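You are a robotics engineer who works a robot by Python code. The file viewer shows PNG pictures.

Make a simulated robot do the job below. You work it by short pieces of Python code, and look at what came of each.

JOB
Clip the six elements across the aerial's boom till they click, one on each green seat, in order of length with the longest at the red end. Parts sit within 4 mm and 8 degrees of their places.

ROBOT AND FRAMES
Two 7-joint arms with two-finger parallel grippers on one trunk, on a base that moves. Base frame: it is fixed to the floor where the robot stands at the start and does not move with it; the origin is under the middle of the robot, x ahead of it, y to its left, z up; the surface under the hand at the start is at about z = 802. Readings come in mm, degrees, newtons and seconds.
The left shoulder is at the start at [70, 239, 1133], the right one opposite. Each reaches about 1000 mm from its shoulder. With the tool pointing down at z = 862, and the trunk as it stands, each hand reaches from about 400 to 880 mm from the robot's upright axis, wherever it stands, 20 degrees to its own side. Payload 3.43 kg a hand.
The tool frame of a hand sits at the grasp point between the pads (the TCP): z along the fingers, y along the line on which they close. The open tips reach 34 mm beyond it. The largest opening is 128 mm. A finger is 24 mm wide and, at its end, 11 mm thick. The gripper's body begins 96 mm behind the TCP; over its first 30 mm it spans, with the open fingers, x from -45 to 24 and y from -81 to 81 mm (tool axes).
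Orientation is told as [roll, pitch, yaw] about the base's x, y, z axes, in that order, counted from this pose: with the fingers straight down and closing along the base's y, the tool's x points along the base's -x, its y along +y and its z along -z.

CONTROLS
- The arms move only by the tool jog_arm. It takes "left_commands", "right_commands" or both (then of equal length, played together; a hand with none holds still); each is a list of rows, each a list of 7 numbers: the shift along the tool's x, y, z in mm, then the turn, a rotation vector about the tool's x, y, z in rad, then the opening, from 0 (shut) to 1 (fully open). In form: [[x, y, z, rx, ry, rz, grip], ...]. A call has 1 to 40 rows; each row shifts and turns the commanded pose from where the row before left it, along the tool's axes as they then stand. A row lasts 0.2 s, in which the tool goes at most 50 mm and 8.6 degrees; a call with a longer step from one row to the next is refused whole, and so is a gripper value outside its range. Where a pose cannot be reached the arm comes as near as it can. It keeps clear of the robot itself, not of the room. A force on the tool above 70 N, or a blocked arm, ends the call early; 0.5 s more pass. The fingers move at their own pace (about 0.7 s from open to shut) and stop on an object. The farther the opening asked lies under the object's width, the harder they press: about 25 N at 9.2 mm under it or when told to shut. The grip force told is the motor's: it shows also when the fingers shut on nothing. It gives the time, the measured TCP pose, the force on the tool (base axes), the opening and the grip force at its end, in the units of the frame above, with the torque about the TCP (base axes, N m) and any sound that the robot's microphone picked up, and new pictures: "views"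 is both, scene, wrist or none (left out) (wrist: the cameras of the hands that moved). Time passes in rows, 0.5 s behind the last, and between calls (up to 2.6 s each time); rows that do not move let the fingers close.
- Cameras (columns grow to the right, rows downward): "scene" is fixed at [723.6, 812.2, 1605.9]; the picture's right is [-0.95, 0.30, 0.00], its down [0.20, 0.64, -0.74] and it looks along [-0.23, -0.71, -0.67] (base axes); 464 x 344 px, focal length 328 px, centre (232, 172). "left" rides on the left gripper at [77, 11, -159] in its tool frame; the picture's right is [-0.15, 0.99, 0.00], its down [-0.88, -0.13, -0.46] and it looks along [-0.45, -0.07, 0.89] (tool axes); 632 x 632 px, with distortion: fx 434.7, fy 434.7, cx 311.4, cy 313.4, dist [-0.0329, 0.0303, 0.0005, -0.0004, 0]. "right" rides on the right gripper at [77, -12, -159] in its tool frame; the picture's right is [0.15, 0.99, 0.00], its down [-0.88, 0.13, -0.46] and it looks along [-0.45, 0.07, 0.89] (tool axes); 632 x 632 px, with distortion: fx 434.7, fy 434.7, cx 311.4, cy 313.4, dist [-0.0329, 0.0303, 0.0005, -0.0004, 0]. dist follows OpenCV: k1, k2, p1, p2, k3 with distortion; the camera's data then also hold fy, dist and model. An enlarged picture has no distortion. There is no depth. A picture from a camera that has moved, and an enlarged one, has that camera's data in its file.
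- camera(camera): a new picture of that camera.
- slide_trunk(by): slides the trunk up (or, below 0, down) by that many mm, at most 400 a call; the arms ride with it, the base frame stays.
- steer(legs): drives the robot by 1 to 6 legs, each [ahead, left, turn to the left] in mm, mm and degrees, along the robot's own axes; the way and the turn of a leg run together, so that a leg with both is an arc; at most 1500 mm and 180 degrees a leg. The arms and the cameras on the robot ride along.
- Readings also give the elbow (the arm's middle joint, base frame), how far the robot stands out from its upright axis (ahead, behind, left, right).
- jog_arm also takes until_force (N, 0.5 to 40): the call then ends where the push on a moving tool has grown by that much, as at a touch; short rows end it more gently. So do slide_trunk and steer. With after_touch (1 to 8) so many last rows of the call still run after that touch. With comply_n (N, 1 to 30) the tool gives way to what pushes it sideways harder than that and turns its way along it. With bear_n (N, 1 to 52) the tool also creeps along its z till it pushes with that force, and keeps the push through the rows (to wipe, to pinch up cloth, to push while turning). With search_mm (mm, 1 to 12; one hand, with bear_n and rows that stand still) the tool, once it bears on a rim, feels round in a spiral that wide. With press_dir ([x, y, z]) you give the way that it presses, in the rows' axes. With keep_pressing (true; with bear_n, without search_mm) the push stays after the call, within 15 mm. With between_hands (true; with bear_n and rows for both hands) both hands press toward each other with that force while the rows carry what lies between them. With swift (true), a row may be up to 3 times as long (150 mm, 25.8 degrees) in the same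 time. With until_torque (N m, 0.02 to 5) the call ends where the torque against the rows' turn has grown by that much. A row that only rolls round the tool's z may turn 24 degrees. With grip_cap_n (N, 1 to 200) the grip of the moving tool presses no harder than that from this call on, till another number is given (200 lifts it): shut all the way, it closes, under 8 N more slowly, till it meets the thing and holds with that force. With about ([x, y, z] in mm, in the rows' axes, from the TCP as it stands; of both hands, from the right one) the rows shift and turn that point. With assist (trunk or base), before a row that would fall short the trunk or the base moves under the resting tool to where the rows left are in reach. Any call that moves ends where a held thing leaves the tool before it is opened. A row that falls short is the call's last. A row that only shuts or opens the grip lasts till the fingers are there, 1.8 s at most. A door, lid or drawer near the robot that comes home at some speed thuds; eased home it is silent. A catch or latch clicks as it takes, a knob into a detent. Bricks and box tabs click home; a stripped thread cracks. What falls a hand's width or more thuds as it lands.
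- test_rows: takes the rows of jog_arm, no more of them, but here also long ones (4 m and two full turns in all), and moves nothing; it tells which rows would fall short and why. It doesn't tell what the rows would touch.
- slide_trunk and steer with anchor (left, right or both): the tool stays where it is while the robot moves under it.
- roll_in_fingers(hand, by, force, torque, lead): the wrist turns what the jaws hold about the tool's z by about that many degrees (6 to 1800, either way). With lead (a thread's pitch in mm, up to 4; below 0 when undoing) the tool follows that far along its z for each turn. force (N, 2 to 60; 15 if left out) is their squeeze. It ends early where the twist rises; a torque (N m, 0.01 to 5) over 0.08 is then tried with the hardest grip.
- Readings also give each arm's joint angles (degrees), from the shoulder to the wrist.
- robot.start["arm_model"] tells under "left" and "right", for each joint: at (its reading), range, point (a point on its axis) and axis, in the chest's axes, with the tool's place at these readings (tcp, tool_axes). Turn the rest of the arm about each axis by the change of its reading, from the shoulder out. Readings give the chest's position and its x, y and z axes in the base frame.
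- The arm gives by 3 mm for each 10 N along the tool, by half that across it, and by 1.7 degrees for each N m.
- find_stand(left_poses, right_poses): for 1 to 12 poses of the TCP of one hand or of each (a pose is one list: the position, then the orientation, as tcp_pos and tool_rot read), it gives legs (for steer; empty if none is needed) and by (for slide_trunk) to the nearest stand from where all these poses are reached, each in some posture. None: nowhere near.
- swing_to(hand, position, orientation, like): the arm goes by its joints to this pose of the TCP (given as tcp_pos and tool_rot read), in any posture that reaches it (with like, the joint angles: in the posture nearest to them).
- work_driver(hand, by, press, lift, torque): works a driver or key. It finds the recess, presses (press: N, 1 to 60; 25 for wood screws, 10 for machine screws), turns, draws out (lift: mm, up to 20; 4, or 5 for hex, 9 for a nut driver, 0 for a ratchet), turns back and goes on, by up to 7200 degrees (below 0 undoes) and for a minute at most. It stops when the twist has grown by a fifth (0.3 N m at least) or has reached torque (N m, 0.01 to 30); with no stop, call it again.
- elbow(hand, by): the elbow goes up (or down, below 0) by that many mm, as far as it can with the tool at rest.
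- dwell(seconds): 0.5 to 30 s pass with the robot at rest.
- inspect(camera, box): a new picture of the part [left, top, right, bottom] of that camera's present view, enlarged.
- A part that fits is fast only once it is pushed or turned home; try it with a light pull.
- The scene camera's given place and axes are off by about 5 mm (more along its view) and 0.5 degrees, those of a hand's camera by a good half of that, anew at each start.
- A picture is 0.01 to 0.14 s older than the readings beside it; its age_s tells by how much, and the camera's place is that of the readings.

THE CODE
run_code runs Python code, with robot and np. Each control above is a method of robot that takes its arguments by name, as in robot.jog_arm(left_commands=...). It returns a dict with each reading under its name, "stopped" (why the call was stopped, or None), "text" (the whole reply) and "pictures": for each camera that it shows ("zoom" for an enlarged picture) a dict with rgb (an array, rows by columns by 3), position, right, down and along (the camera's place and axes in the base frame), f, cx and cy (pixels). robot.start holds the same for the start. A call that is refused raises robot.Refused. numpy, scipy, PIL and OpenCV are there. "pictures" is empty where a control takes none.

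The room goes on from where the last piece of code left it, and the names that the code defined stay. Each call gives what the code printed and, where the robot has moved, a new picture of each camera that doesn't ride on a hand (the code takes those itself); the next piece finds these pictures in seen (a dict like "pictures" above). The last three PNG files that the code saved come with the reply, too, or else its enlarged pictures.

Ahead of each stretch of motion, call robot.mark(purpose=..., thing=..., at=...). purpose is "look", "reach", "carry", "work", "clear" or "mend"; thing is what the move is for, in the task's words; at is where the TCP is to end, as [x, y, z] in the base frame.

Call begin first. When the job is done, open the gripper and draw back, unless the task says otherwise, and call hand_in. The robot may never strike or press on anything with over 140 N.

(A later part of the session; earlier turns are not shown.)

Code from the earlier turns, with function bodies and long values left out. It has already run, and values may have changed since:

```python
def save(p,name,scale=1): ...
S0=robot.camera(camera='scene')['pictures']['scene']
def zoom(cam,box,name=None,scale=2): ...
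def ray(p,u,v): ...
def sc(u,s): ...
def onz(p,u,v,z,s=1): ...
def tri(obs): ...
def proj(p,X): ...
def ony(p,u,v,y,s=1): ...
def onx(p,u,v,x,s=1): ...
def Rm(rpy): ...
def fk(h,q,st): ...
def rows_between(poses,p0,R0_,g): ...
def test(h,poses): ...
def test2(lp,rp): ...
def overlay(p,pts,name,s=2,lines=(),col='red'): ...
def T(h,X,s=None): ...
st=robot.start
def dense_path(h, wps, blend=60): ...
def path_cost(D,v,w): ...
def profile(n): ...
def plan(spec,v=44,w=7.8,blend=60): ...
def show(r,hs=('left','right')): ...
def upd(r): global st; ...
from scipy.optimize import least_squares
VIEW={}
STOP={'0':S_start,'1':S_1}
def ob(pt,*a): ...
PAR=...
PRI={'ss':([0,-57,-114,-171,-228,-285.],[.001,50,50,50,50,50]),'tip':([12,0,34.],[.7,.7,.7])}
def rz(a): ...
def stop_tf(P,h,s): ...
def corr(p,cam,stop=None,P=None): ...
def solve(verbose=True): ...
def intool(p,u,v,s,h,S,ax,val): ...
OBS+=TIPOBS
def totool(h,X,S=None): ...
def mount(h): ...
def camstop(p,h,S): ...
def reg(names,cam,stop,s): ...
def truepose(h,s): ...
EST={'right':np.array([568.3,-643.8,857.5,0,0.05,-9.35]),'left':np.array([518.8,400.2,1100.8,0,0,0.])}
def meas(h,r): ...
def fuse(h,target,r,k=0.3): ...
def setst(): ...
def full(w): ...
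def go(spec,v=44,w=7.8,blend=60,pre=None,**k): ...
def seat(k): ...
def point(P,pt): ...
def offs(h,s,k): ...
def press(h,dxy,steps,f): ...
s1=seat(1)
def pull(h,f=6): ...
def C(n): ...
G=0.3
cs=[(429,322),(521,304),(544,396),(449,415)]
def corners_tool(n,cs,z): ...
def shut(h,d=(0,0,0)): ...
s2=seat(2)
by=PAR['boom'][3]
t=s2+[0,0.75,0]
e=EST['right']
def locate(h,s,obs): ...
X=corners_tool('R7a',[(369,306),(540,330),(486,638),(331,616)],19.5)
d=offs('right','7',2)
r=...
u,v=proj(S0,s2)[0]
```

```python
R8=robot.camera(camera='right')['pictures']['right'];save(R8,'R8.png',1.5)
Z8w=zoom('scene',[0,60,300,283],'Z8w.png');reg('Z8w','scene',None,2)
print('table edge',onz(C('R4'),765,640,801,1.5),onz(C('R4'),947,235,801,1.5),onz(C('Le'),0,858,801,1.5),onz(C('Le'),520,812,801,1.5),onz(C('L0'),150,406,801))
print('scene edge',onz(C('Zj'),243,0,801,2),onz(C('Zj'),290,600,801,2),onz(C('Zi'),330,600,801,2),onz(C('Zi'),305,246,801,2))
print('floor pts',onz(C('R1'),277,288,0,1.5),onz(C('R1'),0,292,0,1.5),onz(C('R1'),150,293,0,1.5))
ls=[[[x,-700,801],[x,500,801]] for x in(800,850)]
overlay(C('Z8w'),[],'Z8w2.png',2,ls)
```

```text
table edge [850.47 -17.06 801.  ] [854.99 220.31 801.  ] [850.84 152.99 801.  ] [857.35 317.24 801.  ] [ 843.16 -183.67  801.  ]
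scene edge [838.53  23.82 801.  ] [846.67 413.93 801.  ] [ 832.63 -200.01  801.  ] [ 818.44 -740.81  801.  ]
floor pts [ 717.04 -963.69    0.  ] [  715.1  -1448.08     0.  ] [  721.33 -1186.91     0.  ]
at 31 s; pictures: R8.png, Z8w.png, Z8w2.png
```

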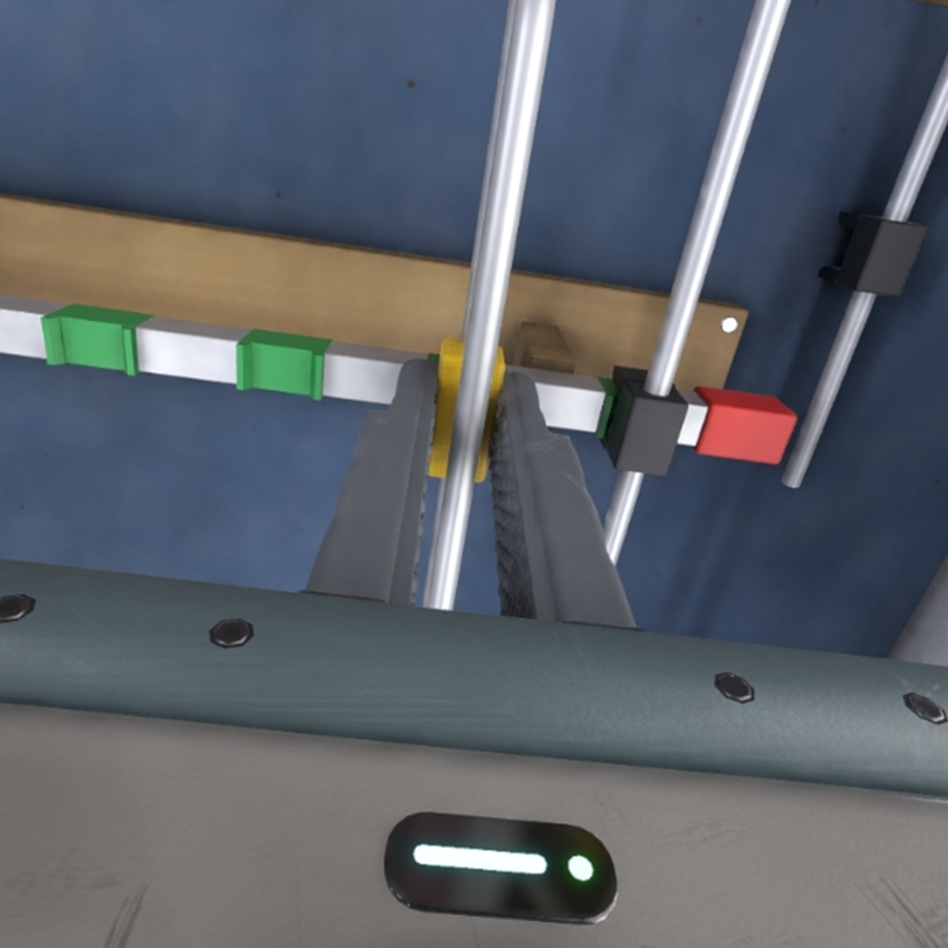

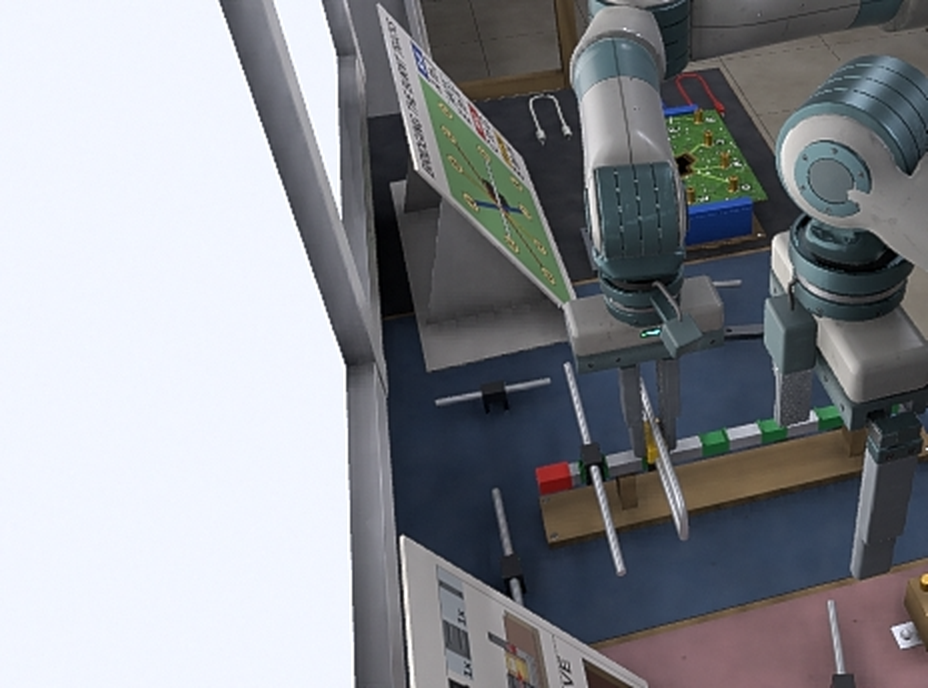

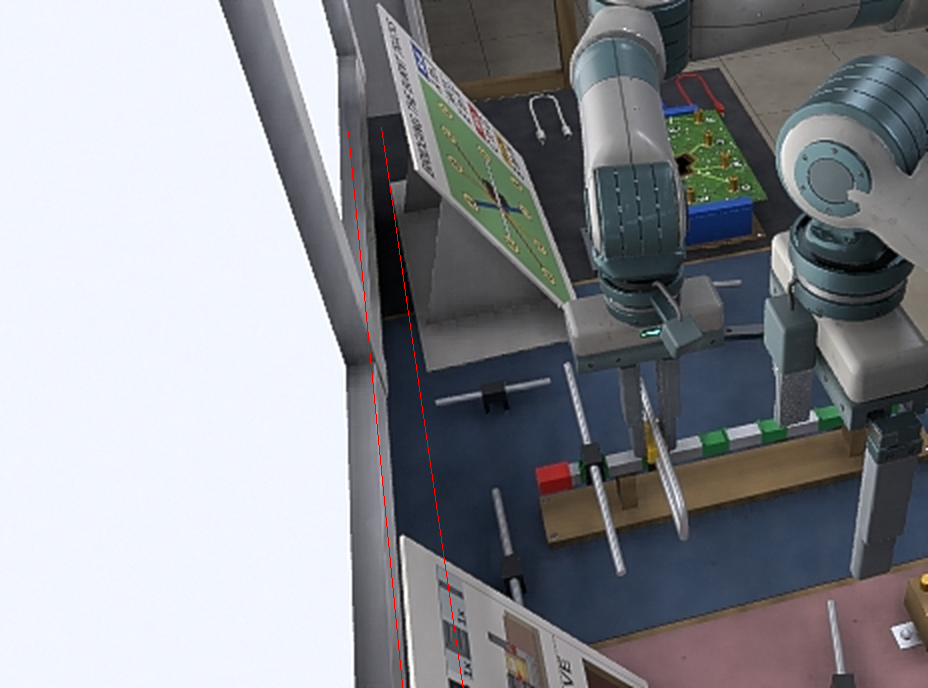

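```python
def plane(p,a,b,s):
    o,d1=ray(p,sc(a[0],s),sc(a[1],s));_,d2=ray(p,sc(b[0],s),sc(b[1],s));n=np.cross(d1,d2);n/=np.linalg.norm(n);return n,n@o
n1,c1=plane(C('Zj'),(243,0),(290,600),2)
for u,v in[(900,655),(947,572)]:
    o,dd=ray(C('R4'),sc(u,1.5),sc(v,1.5));print('sill edge',o+dd*(c1-n1@o)/(n1@dd))
# gripper rail's corner seen in Z7a (stop 7), on the plane tool x=+20
print('rail corner',intool(C('Z7a'),184,86,2,'right',STOP['7'],0,21),intool(C('Z7a'),184,86,2,'right',STOP['7'],2,-96))
print('white body',intool(C('Z8w'),563,305,2,'right',st,0,-20),intool(C('Z8w'),575,345,2,'right',st,0,22), 'wrist',intool(C('Z8w'),585,228,2,'right',st,0,0),intool(C('Z8w'),690,215,2,'right',st,0,0))
```

```text
sill edge [820.2   80.16 919.86]
sill edge [821.12 118.55 919.14]
rail corner [ 21.    65.55 -95.11] [ 22.    65.64 -96.  ]
white body [ -20.     65.29 -139.29] [  22.     63.69 -129.34] wrist [   0.     41.85 -226.75] [   0.    -42.7  -222.08]
at 31 s; pictures: none, as the robot has not moved
```

```python
def letgo(h,thing):
    robot.mark(purpose='clear',thing=thing,at=[float(x) for x in EST[h][:3]])
    r=upd(robot.jog_arm(**{h+'_commands':[[0,0,0,0,0,0,G]]}));show(r,[h]);fuse(h,EST[h],r,0.2);setst()
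print(EST)
EST['right']=np.array([585.4,162.1,919.5,0,0,-91.5])
letgo('right','folded element, second longest')
ZG=857.3
A=[*PAR['A'][:2],ZG,PAR['A'][2]];Cc=[*PAR['C'][:2],ZG,PAR['C'][2]]
robot.mark(purpose='reach',thing='third longest element (left hand), fifth (right hand)',at=Cc[:3])
e=EST['right']
r=go({'right':([[e[0],e[1],1000,e[5]],[A[0],A[1],975,A[3]],A],G),'left':([[Cc[0],Cc[1],1020,Cc[3]],Cc],G)},blend=[45,50])
R9a=zoom('right',[200,160,440,400],'R9a.png',1.5)
L9a=zoom('left',[190,160,430,400],'L9a.png',1.5)
L9=robot.camera(camera='left')['pictures']['left'];R9=robot.camera(camera='right')['pictures']['right'];save(R9,'R9.png',1.5)
reg('R9 R9a','right','9',1.5);reg('L9 L9a','left','9',1.5);print(STOP['9']['right_tcp_pos'],STOP['9']['left_tcp_pos'])
```

```text
{'right': array([585.3 , 162.3 , 919.75,   0.13,   0.27, -91.5 ]), 'left': array([ 518.8,  400.2, 1100.8,    0. ,    0. ,    0. ])}
stopped: None clock 32.1 {}
right [585.8, 162.3, 919.8] [0.1, 0.3, -91.5] F [0.4, -0.1, 0.0] T [-0.03, -0.01, 0.03] open 38.1 0.1 q [93.0, -5.2, -90.1, 75.2, -87.3, 90.0, -8.2]
stopped: None clock 36.6 {}
right [474.0, -138.2, 857.1] [0.1, 0.0, -13.7] F [0.7, 0.1, 0.3] T [-0.01, 0.0, 0.0] open 38.1 0.1 q [82.8, 37.5, -87.3, 126.4, -96.0, 92.0, -77.6]
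left [736.1, 217.0, 857.6] [0.0, 0.0, 89.8] F [-0.7, 0.1, -1.0] T [-0.02, 0.0, 0.01] open 38.4 0.0 q [93.0, 28.3, -101.7, 70.8, -84.2, 81.0, -48.4]
[np.float64(470.9732848113753), np.float64(-138.67886046233525), np.float64(858.0104065395631)] [np.float64(738.215517341377), np.float64(217.99786183886056), np.float64(856.8051536468967)]
at 37 s; pictures: scene, R9a.png, L9a.png, R9.png
```

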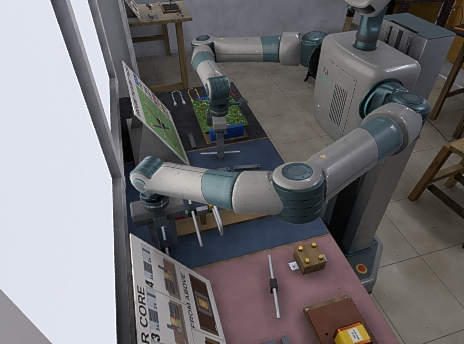

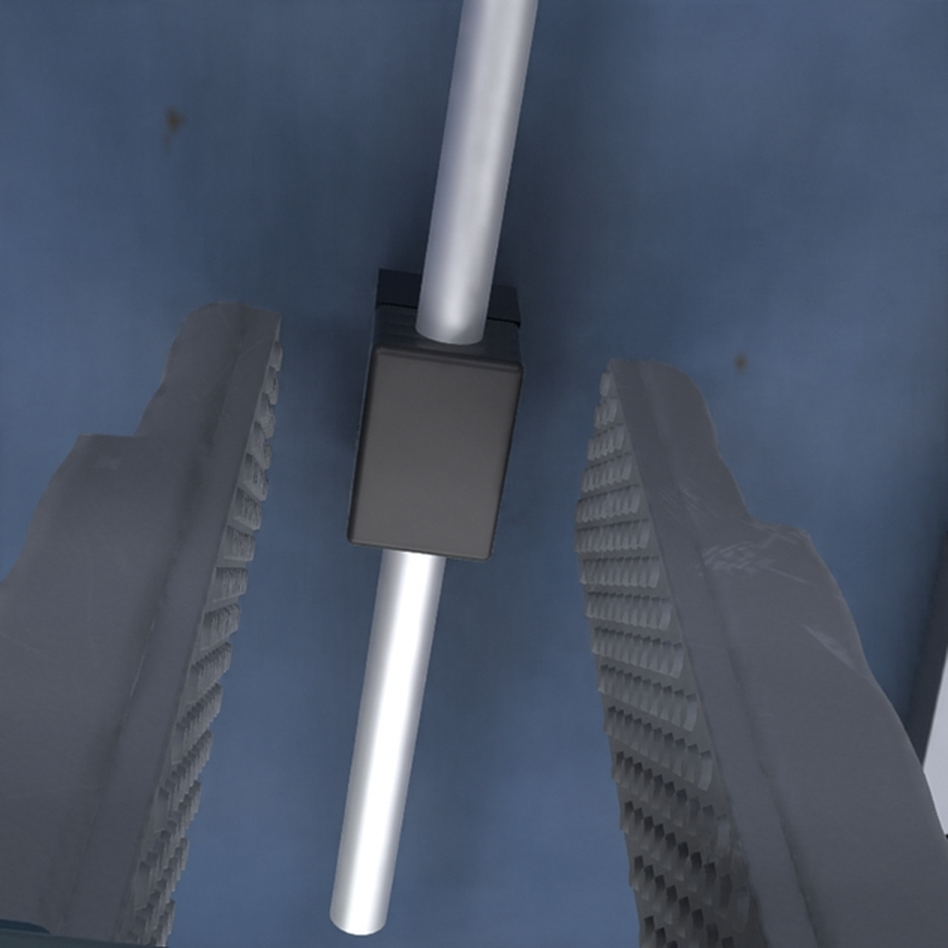

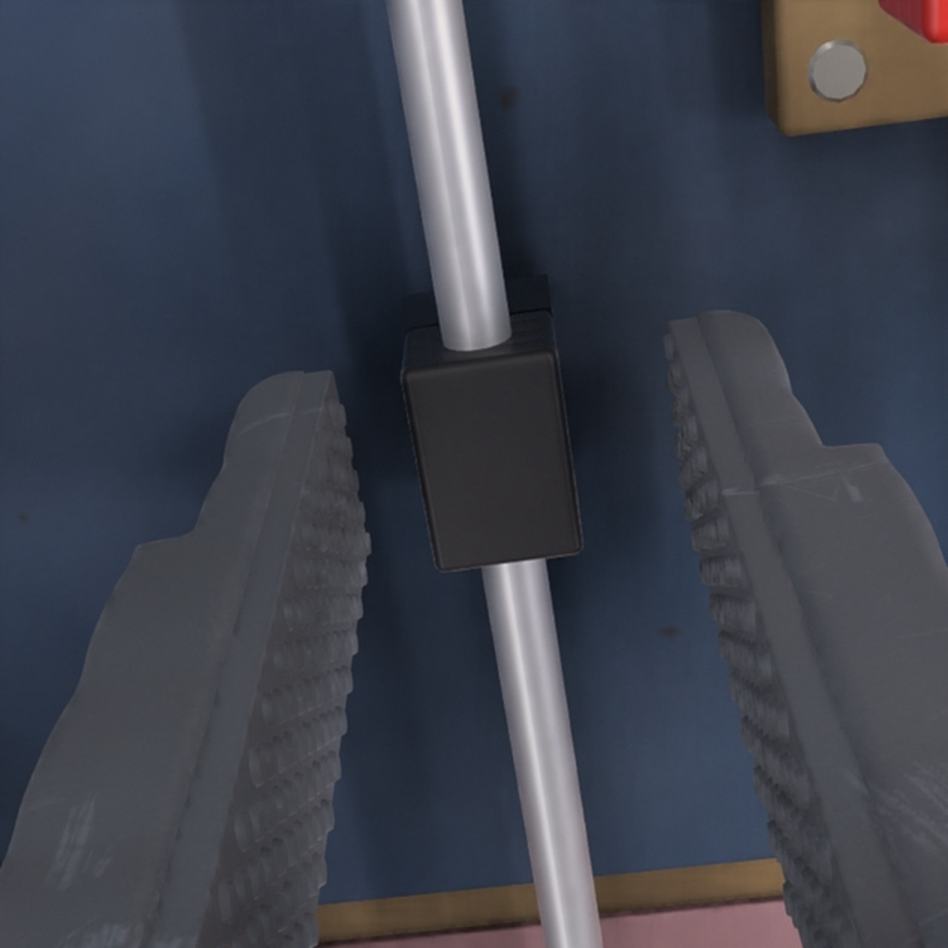

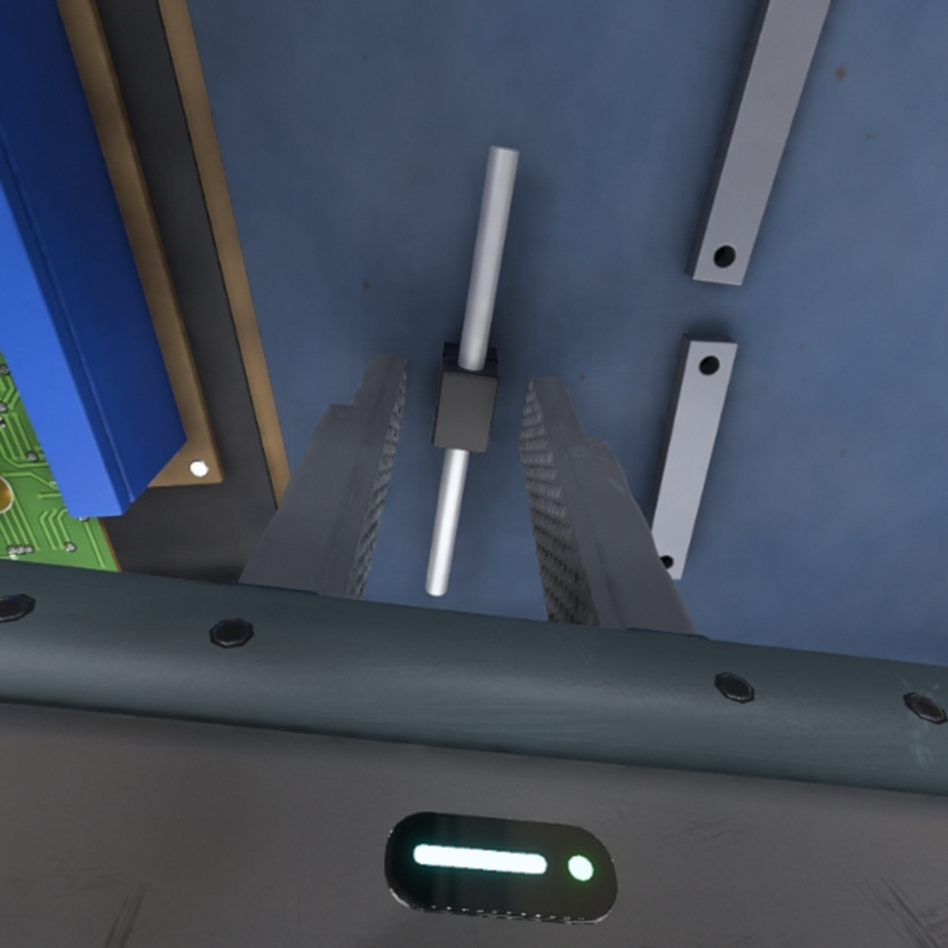

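```python
ob(('el','A','top',-1,-1),'R9a',371,345);ob(('el','A','top',-1,1),'R9a',524,365);ob(('el','A','top',1,1),'R9a',490,561);ob(('el','A','top',1,-1),'R9a',346,543)
ob(('el','A','end',1),'R9a',358,919);ob(('el','A','end',-1),'R9',504,150);ob(('mat',1),'R9a',741,361);ob(('mat',2),'R9a',174,121)
ob(('pt','h1'),'R9',725,256);ob(('pt','h2'),'R9',710,365)
ob(('el','C','top',-1,-1),'L9a',400,371);ob(('el','C','top',-1,1),'L9a',557,348);ob(('el','C','top',1,1),'L9a',583,554);ob(('el','C','top',1,-1),'L9a',436,573)
ob(('pt','s2'),'L9a',839,71);ob(('mat',10),'L9a',509,97,'R4c',319,449)
ob(('tip','left','9',1,-1),'L9a',331,371);ob(('tip','left','9',1,1),'L9a',669,321)
solve()
def el_in_tool(h,s,n):
    t,R=truepose(h,s);q=(np.array([*PAR[n][:2],PAR['zt'][0]+PAR['blk'][2]])-t)@R;print(h,'tcp',t,'est',EST[h],'clip in tool',q);return q
qA=el_in_tool('right','9','A');qC=el_in_tool('left','9','C')
```

```text
rms px 1.1190013574806115
  big (('seat', 4, -1, -1), 'Ld', 399, 7) [-4.3   0.52]
  big (('held', 'right', '4', -1, 1), 'Z4a', 438, 311) [-6.56  1.16]
  big (('held', 'right', '4', -1, -1), 'Z4a', 507, 298) [-4.16 -0.31]
  big (('seat', 2, 1, 1), 'Z4a', 677, 424) [2.69 3.26]
zt [801.28] +- [0.77]
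boom [644.81 159.95 879.83  -1.53  27.13  15.02] +- [0.44 0.36 0.75 0.06 0.08 0.07]
ss [   0.    -59.88 -119.9  -180.03 -240.03 -300.32] +- [0.   0.14 0.19 0.25 0.36 0.45]
blk [25.53 17.6  29.68 22.51] +- [0.07 0.07 0.22 0.24]
tip [11.68  0.85 33.84] +- [0.05 0.08 0.59]
A [ 472.93 -138.59  -13.63  149.35] +- [0.39 0.38 0.1  0.28]
B [719.76 -24.45  -2.   124.82] +- [0.44 0.38 0.13 0.36]
C [738.75 216.6   89.87 198.88] +- [0.52 0.41 0.09 0.37]
E [494.69 425.04  74.86 175.16] +- [0.53 0.55 0.13 0.51]
F [ 567.38 -644.11   -9.46  268.98] +- [0.58 0.54 0.14 0.83]
camscene [-0.19 -0.11  2.84  0.23 -0.26  0.45] +- [1.06 0.94 1.3  0.04 0.05 0.05]
camleft [-3.13  1.67  1.12 -0.02 -0.25  0.15] +- [0.35 0.4  0.58 0.08 0.09 0.05]
camright [ 0.48  2.28 -1.17 -0.34  0.09  0.19] +- [0.31 0.46 0.61 0.1  0.08 0.05]
('stop', 'left', '0') [-0.68  0.22  0.27  0.01 -0.01  0.07] +- [0.45 0.45 0.42 0.07 0.07 0.05]
('stop', 'right', '0') [ 0.47 -0.07  1.52  0.   -0.06  0.06] +- [0.54 0.54 0.62 0.07 0.08 0.06]
('stop', 'left', '1') [-0.91 -0.45  0.45 -0.06 -0.01 -0.09] +- [0.59 0.58 0.54 0.08 0.07 0.06]
('stop', 'right', '1') [-1.18  0.23  0.14  0.    0.04 -0.01] +- [0.57 0.53 0.62 0.08 0.08 0.07]
('stop', 'right', '2') [ 0.82 -0.04 -0.92 -0.   -0.   -0.01] +- [0.58 0.54 0.67 0.08 0.08 0.08]
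('stop', 'right', '4') [ 0.74  0.21 -0.47 -0.02 -0.04 -0.04] +- [0.44 0.41 0.39 0.07 0.07 0.05]
('hold', 'right', '4') [-0.1  -0.33 26.67  0.42] +- [0.24 0.12 0.68 0.33]
('stop', 'right', '6') [-0. -0. -0.  0. -0.  0.] +- [0.8  0.8  0.8  0.08 0.08 0.08]
('stop', 'right', '7') [ 1.17  0.52  0.22  0.02 -0.03 -0.01] +- [0.42 0.42 0.47 0.08 0.08 0.07]
('hold', 'right', '7') [-0.91 -0.07 26.5  -0.  ] +- [0.1 0.1 0.1 0.1]
('stop', 'right', '9') [ 0.81  0.17 -0.23  0.01  0.02 -0.07] +- [0.42 0.39 0.49 0.08 0.08 0.08]
('stop', 'left', '9') [-1.63 -0.8  -0.7  -0.02  0.01  0.03] +- [0.51 0.43 0.56 0.08 0.08 0.08]
right tcp [ 471.79 -138.51  857.78] est [ 473.44 -138.46  857.24    0.03    0.    -13.68] clip in tool [-1.06  0.19 26.82]
left tcp [736.59 217.2  856.11] est [738.12 216.56 857.39   0.     0.    89.88] clip in tool [ 0.59 -2.18 25.14]
at 37 s; pictures: none, as the robot has not moved
```

```python
EST['left'][:3]=[736.7,217.1,856.3];EST['right'][:3]=[472.0,-138.5,857.6]
robot.mark(purpose='reach',thing='third longest element',at=[738.8,217,856.3])
r=upd(robot.jog_arm(left_commands=[[0,-2.1,0,0,0,0,0.26],[0,0,0,0,0,0,0.2],[0,0,0,0,0,0,0]]));show(r,['left'])
fuse('left',EST['left']+[2.1,0,0,0,0,0],r,0.1);setst();assert 14<r['left_opening']<20
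s3=seat(3);by=PAR['boom'][3];t=s3+[0,0.6,0]
robot.mark(purpose='carry',thing='third longest element',at=[t[0],t[1],941])
e=EST['left']
r=go({'left':([[e[0],e[1],1015,e[5]],[t[0],t[1],1015,by+90],[t[0],t[1],941,by+90]],0)},blend=[60,35])
L10a=zoom('left',[190,160,430,400],'L10a.png',1.5)
L10b=zoom('left',[130,60,632,400],'L10b.png',1.5)
u,v=proj(S0,s3)[0]
Z10a=zoom('scene',[u-39,v-36,u+39,v+22],'Z10a.png')
reg('L10a L10b','left','10',1.5);reg('Z10a','scene',None,2)
```

```text
stopped: None clock 37.7 {}
left [740.2, 216.3, 857.2] [0.3, 0.0, 89.8] F [0.5, 0.8, 0.6] T [-0.01, 0.02, -0.01] open 16.8 24.7 q [92.9, 28.0, -101.6, 69.9, -84.0, 81.2, -49.0]
stopped: None clock 40.7 {}
left [526.2, 163.4, 941.2] [0.2, -0.1, 88.6] F [0.4, -0.4, -0.3] T [-0.01, 0.0, 0.03] open 16.8 24.7 q [102.8, 38.9, -98.7, 117.2, -81.5, 85.0, -14.2]
at 41 s; pictures: scene, L10a.png, L10b.png, Z10a.png
```

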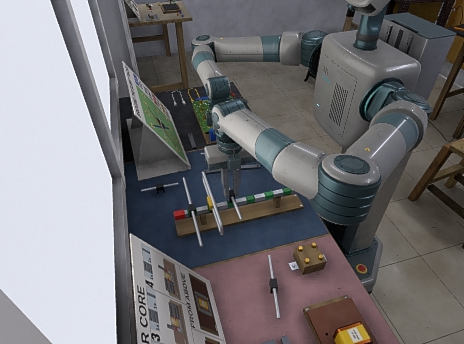

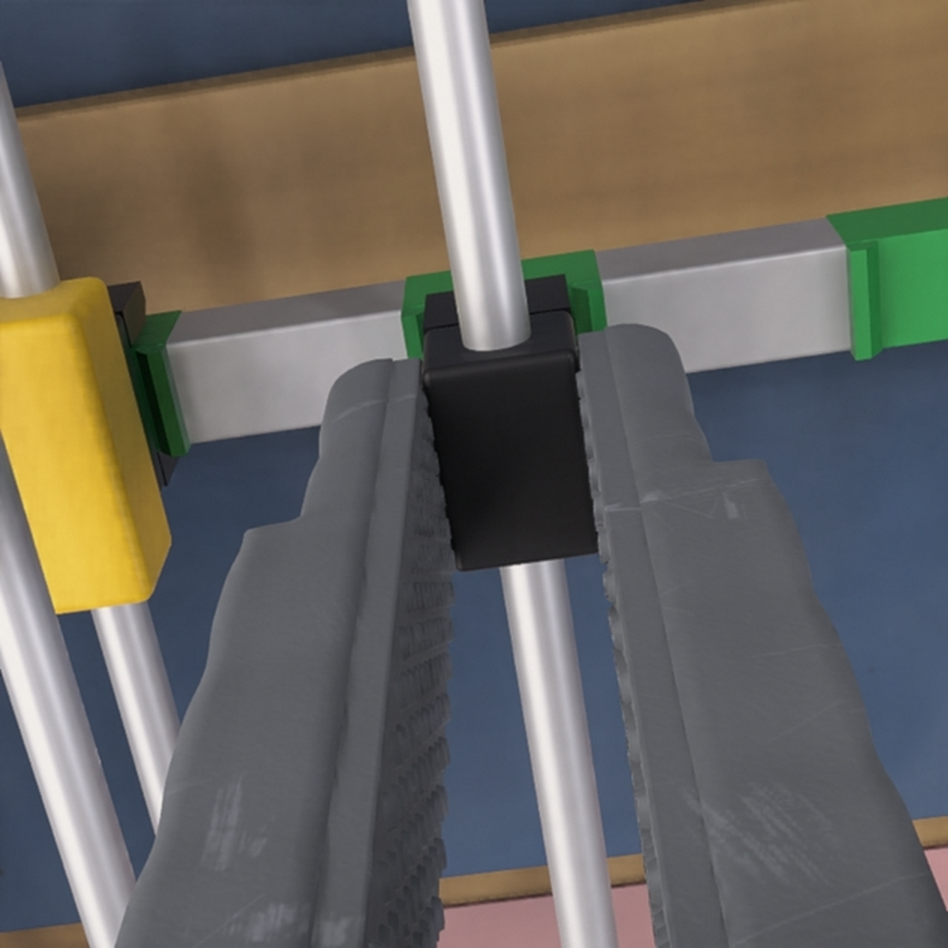

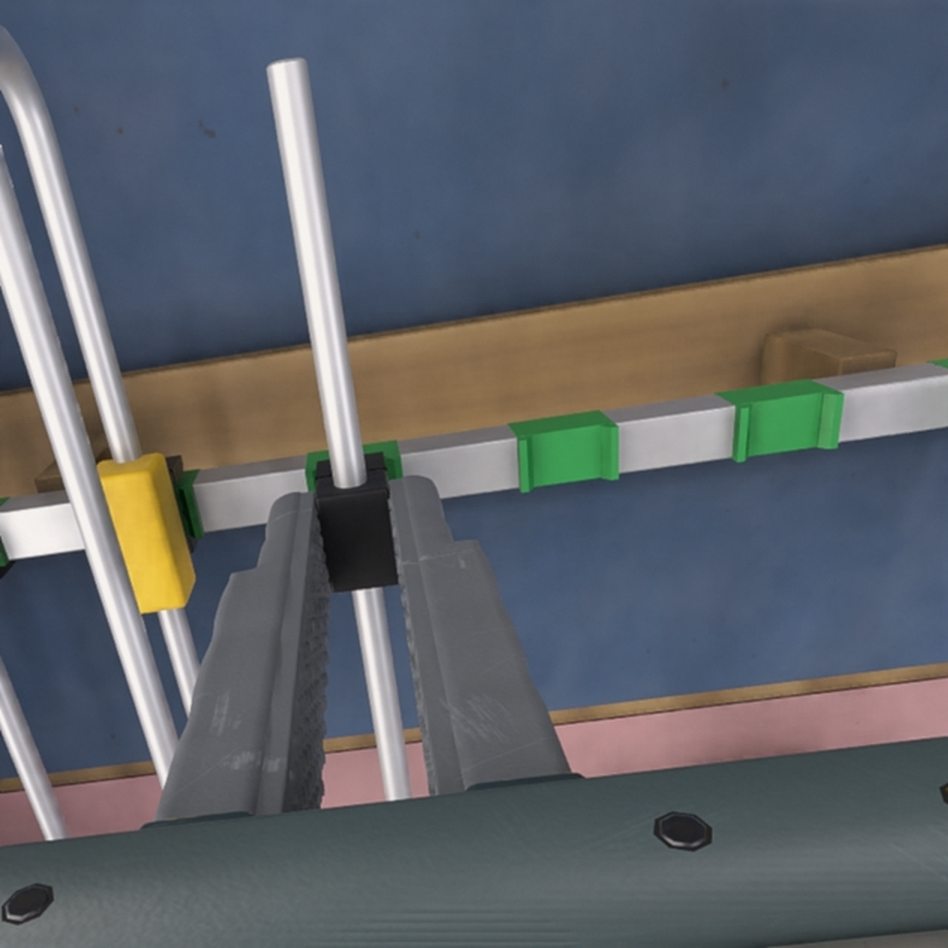

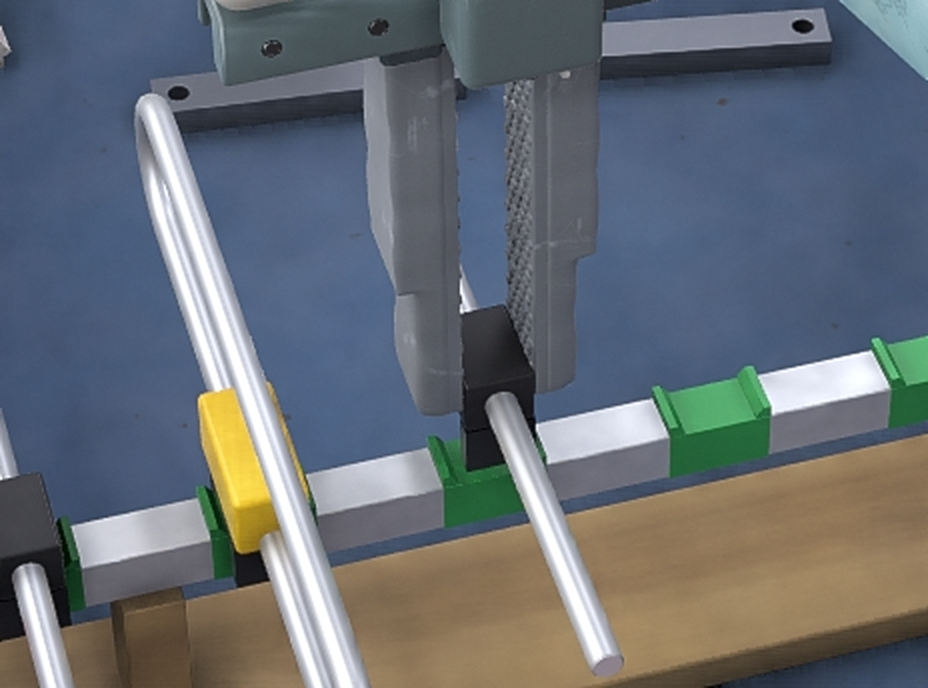

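```python
locate('left','10',[(('seat',4,1,-1),'L10a',848,251),(('seat',4,1,1),'L10a',855,361),(('seat',4,-1,-1),'L10b',617,426),(('seat',4,-1,1),'L10b',619,478),(('seat',5,1,-1),'L10b',740,410),(('seat',5,1,1),'L10b',736,462),(('seat',5,-1,-1),'L10b',843,394),(('seat',5,-1,1),'L10b',837,447),(('seat',2,-1,1),'L10a',184,455)])
X=corners_tool('L10a',[(421,372),(578,349),(603,554),(456,572)],25.1)
def sethold(h,s,X,z): PAR[('hold',h,s)]=np.r_[X.mean(0)[:2],z,0];PRI[('hold',h,s)]=(PAR[('hold',h,s)].copy(),[.1]*4)
sethold('left','10',X,25.1)
d=offs('left','10',3)
assert np.abs(d[:2]).max()<2.5
robot.mark(purpose='work',thing='third longest element',at=[s3[0],s3[1],917])
STEPS=[4,5,5,4,3,2,2,2]+[1.5]*8
r=press('left',d[:2],STEPS,22)
if r.get('heard'): r=pull('left')
u,v=proj(S0,s3)[0]
Z11a=zoom('scene',[u-30,v-24,u+30,v+20],'Z11a.png')
L11a=zoom('left',[190,160,430,400],'L11a.png',1.5)
```

```text
shift [-0.42 -0.16  0.95 -0.01 -0.01 -0.  ] res [ 1.13  0.89 -0.22 -1.13  0.66  0.51 -1.57  0.76  0.21 -1.41  0.33 -0.12  0.23 -0.47 -0.77  0.69 -0.51  0.19]
[[ 13.02  -8.71  25.1 ]
 [ 13.04   9.18  25.1 ]
 [-12.69   8.93  25.1 ]
 [-12.42  -8.76  25.1 ]] centre [ 0.24  0.16 25.1 ]
tcp [524.98 163.98 941.95] clip top [524.7  163.73 916.85] feet [524.56 163.72 886.85] seat [524.95 163.15 879.83] seat-feet [ 0.39 -0.57 -7.02]
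stopped: stopped in row 15 (left hand): the force on the tool changed by as much as was asked; the commanded pose now lies on the row's line, as far along as the tool got clock 44.1 {'heard': 'snap'}
left [526.9, 163.0, 917.1] [0.3, -0.1, 88.6] F [-4.2, 0.9, -0.1] T [-0.01, 0.0, 0.04] open 16.8 25.2 q [101.1, 38.7, -100.6, 117.4, -83.9, 82.9, -13.8]
['heard: snap', "stopped in row 15 (left hand): the force on the tool changed by as much as was asked; the commanded pose now lies on the row's line, as far along as the tool got"]
stopped: stopped in row 3 (left hand): the force on the tool changed by as much as was asked; the commanded pose now lies on the row's line, as far along as the tool got clock 45.3 {}
left [526.9, 163.0, 917.1] [0.2, -0.1, 88.6] F [-0.9, -2.0, -2.5] T [-0.02, 0.04, 0.01] open 16.8 24.8 q [101.0, 38.8, -100.5, 117.6, -84.1, 82.9, -13.7]
at 45 s; pictures: scene, Z11a.png, L11a.png
```

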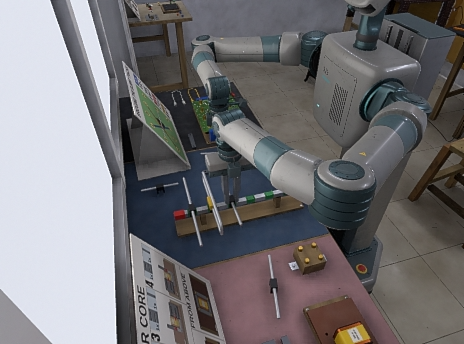

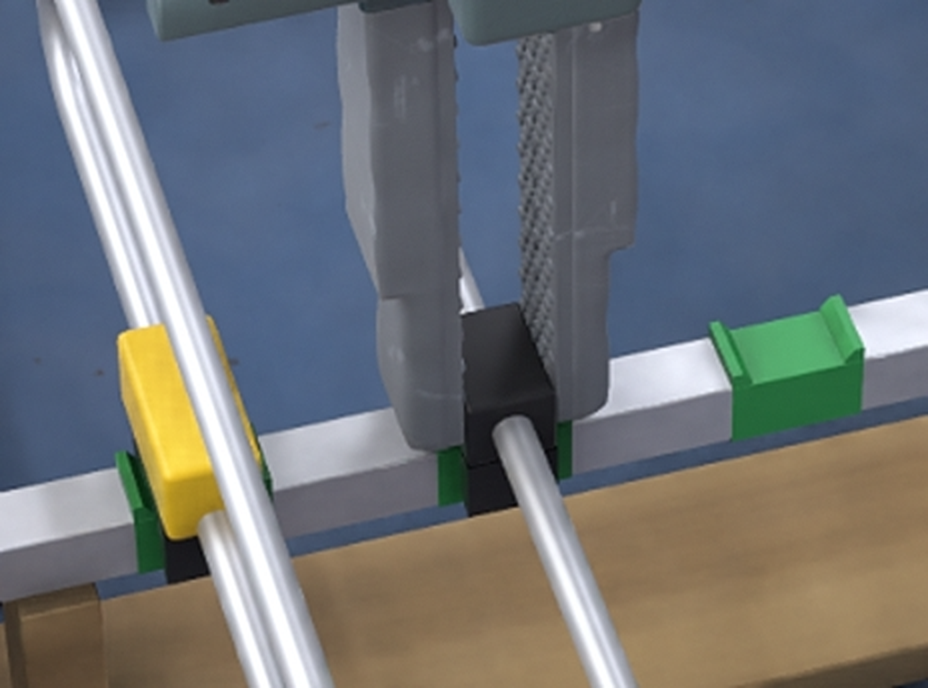

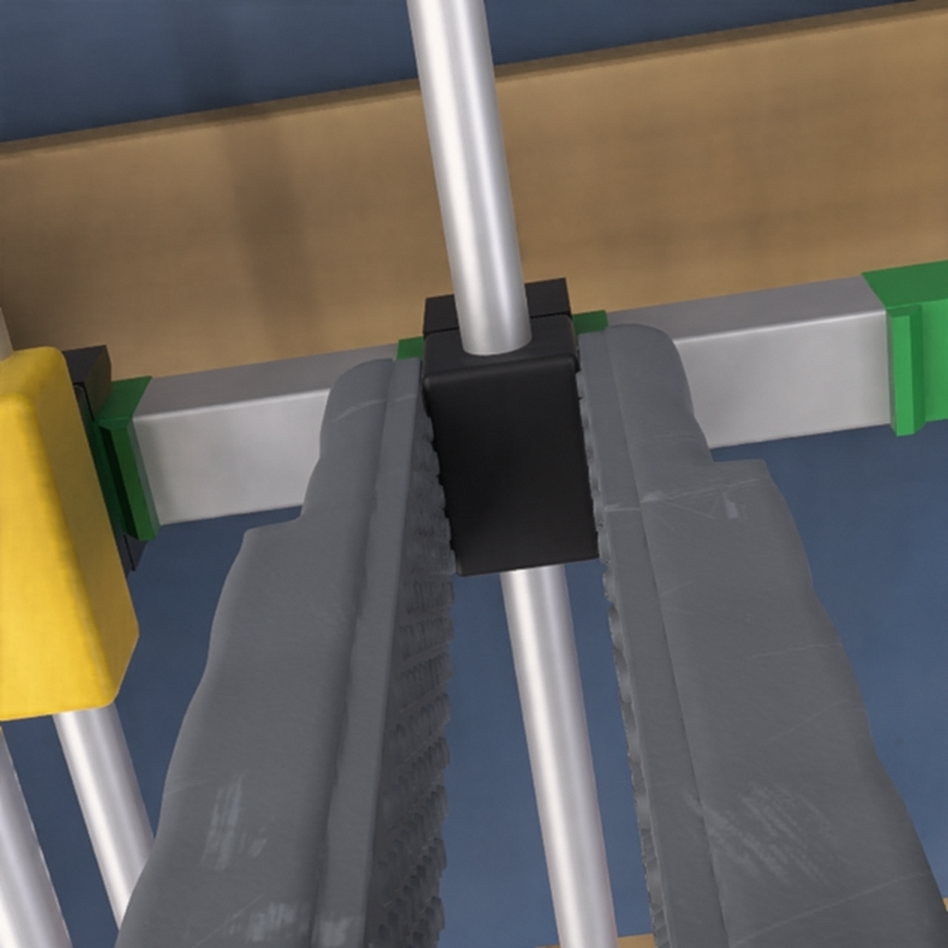

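```python
EST['left']=np.array([525.3,163.3,917.3,0.15,-0.05,88.55])
letgo('left','third longest element')
E=[*PAR['E'][:2],ZG,PAR['E'][2]]
robot.mark(purpose='reach',thing='fourth longest element',at=E[:3])
e=EST['left']
r=go({'left':([[e[0],e[1],970,e[5]],[E[0],E[1],950,E[3]],E],G)},blend=[26,50])
L12a=zoom('left',[190,160,430,400],'L12a.png',1.5)
L12=robot.camera(camera='left')['pictures']['left'];save(L12,'L12.png',1.5)
reg('L12 L12a','left','12',1.5)
```

```text
stopped: None clock 46.5 {}
left [526.9, 163.4, 917.3] [0.3, -0.1, 88.6] F [0.4, -0.4, 0.1] T [0.0, 0.02, 0.0] open 38.1 0.1 q [101.0, 38.8, -100.5, 117.5, -84.0, 82.9, -13.8]
stopped: None clock 50.0 {}
left [496.1, 425.5, 855.6] [-0.3, 0.0, 75.0] F [0.3, -0.2, 0.3] T [0.01, 0.02, 0.03] open 38.1 0.0 q [95.7, 72.1, -102.9, 117.2, -92.2, 82.2, -59.9]
at 50 s; pictures: scene, L12a.png, L12.png
```

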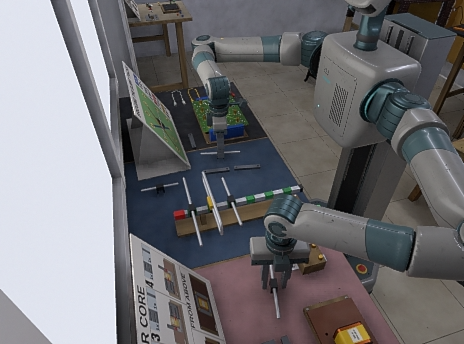

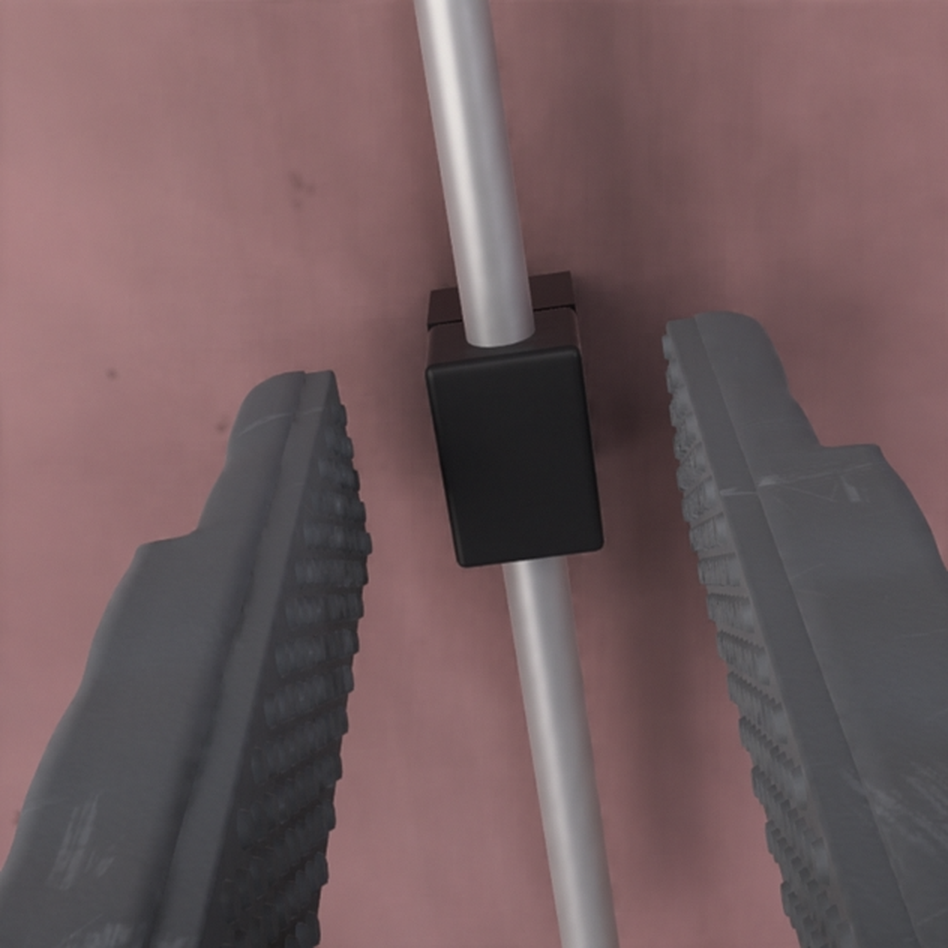

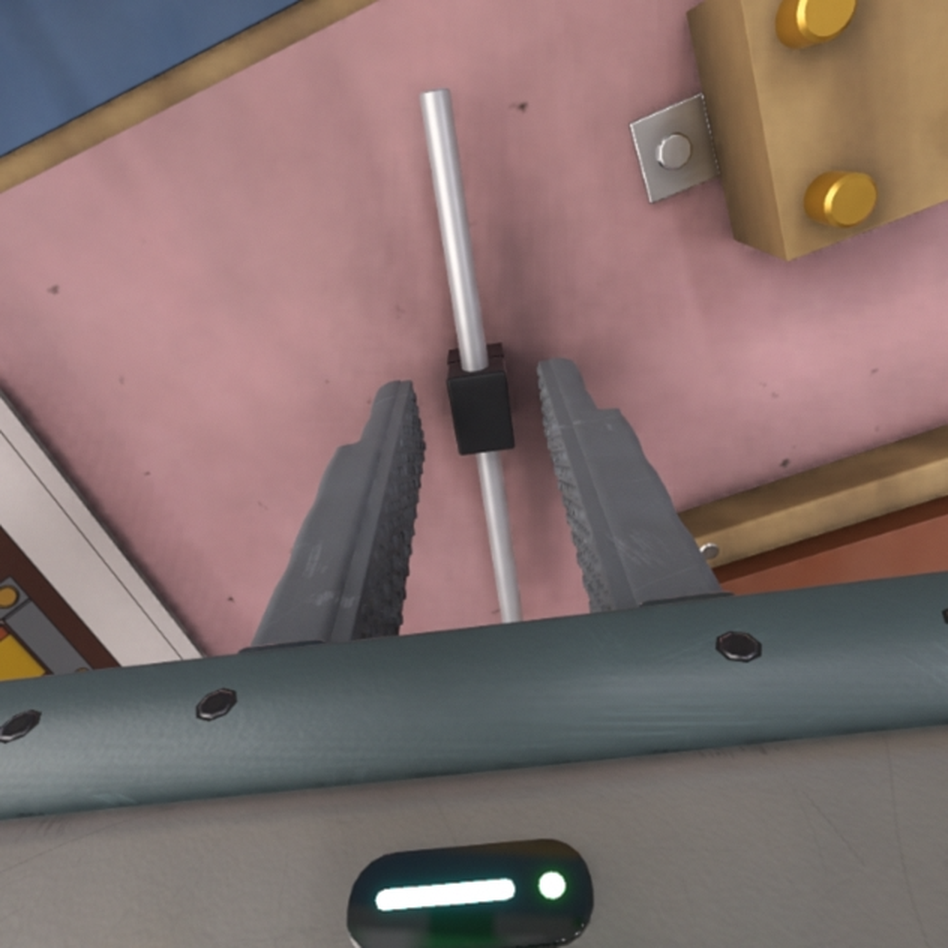

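```python
locate('left','12',[(('el','E','top',-1,-1),'L12a',424,367),(('el','E','top',-1,1),'L12a',580,346),(('el','E','top',1,1),'L12a',604,549),(('el','E','top',1,-1),'L12a',458,568),(('el','E','end',-1),'L12',435,92),(('mat',5),'L12',522,106),(('mat',8),'L12',54,290),(('mat',6),'L12',785,463)])
qE=el_in_tool('left','12','E')
EST['left'][:3]=0.5*(EST['left'][:3]+truepose('left','12')[0])
r=shut('left')
s4=seat(4);t=s4+[0,qE[0],0]
robot.mark(purpose='carry',thing='fourth longest element',at=[t[0],t[1],941])
e=EST['left']
r=go({'left':([[e[0],e[1],972,e[5]],[t[0],t[1],975,by+90],[t[0],t[1],941,by+90]],0)},blend=[55,25])
L13a=zoom('left',[190,160,430,400],'L13a.png',1.5)
L13b=zoom('left',[130,60,632,400],'L13b.png',1.5)
u,v=proj(S0,s4)[0]
Z13a=zoom('scene',[u-39,v-36,u+39,v+22],'Z13a.png')
reg('L13a L13b','left','13',1.5);reg('Z13a','scene',None,2)
```

```text
shift [ 0.85  0.27  0.97 -0.    0.    0.03] res [ 0.29  0.62 -1.43 -0.05  0.6   0.11  0.81  0.28 -1.15 -1.92  0.06  0.7   0.43 -0.83 -0.35 -0.34]
left tcp [495.14 425.43 856.64] est [495.12 425.18 856.79  -0.09   0.    74.9 ] clip in tool [ 0.47  0.44 25.67]
stopped: None clock 50.6 {}
left [495.9, 425.6, 855.4] [-0.3, 0.1, 75.0] F [-0.1, 0.4, 0.4] T [0.01, 0.01, -0.01] open 16.9 25.1 q [95.7, 72.1, -102.9, 117.2, -92.1, 82.2, -60.0]
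stopped: None clock 54.1 {}
left [465.7, 164.7, 942.7] [0.1, -0.1, 88.3] F [0.1, 0.3, -0.2] T [-0.01, -0.02, 0.01] open 16.9 24.8 q [104.1, 41.1, -98.6, 128.2, -81.3, 84.1, -5.8]
at 54 s; pictures: scene, L13a.png, L13b.png, Z13a.png
```

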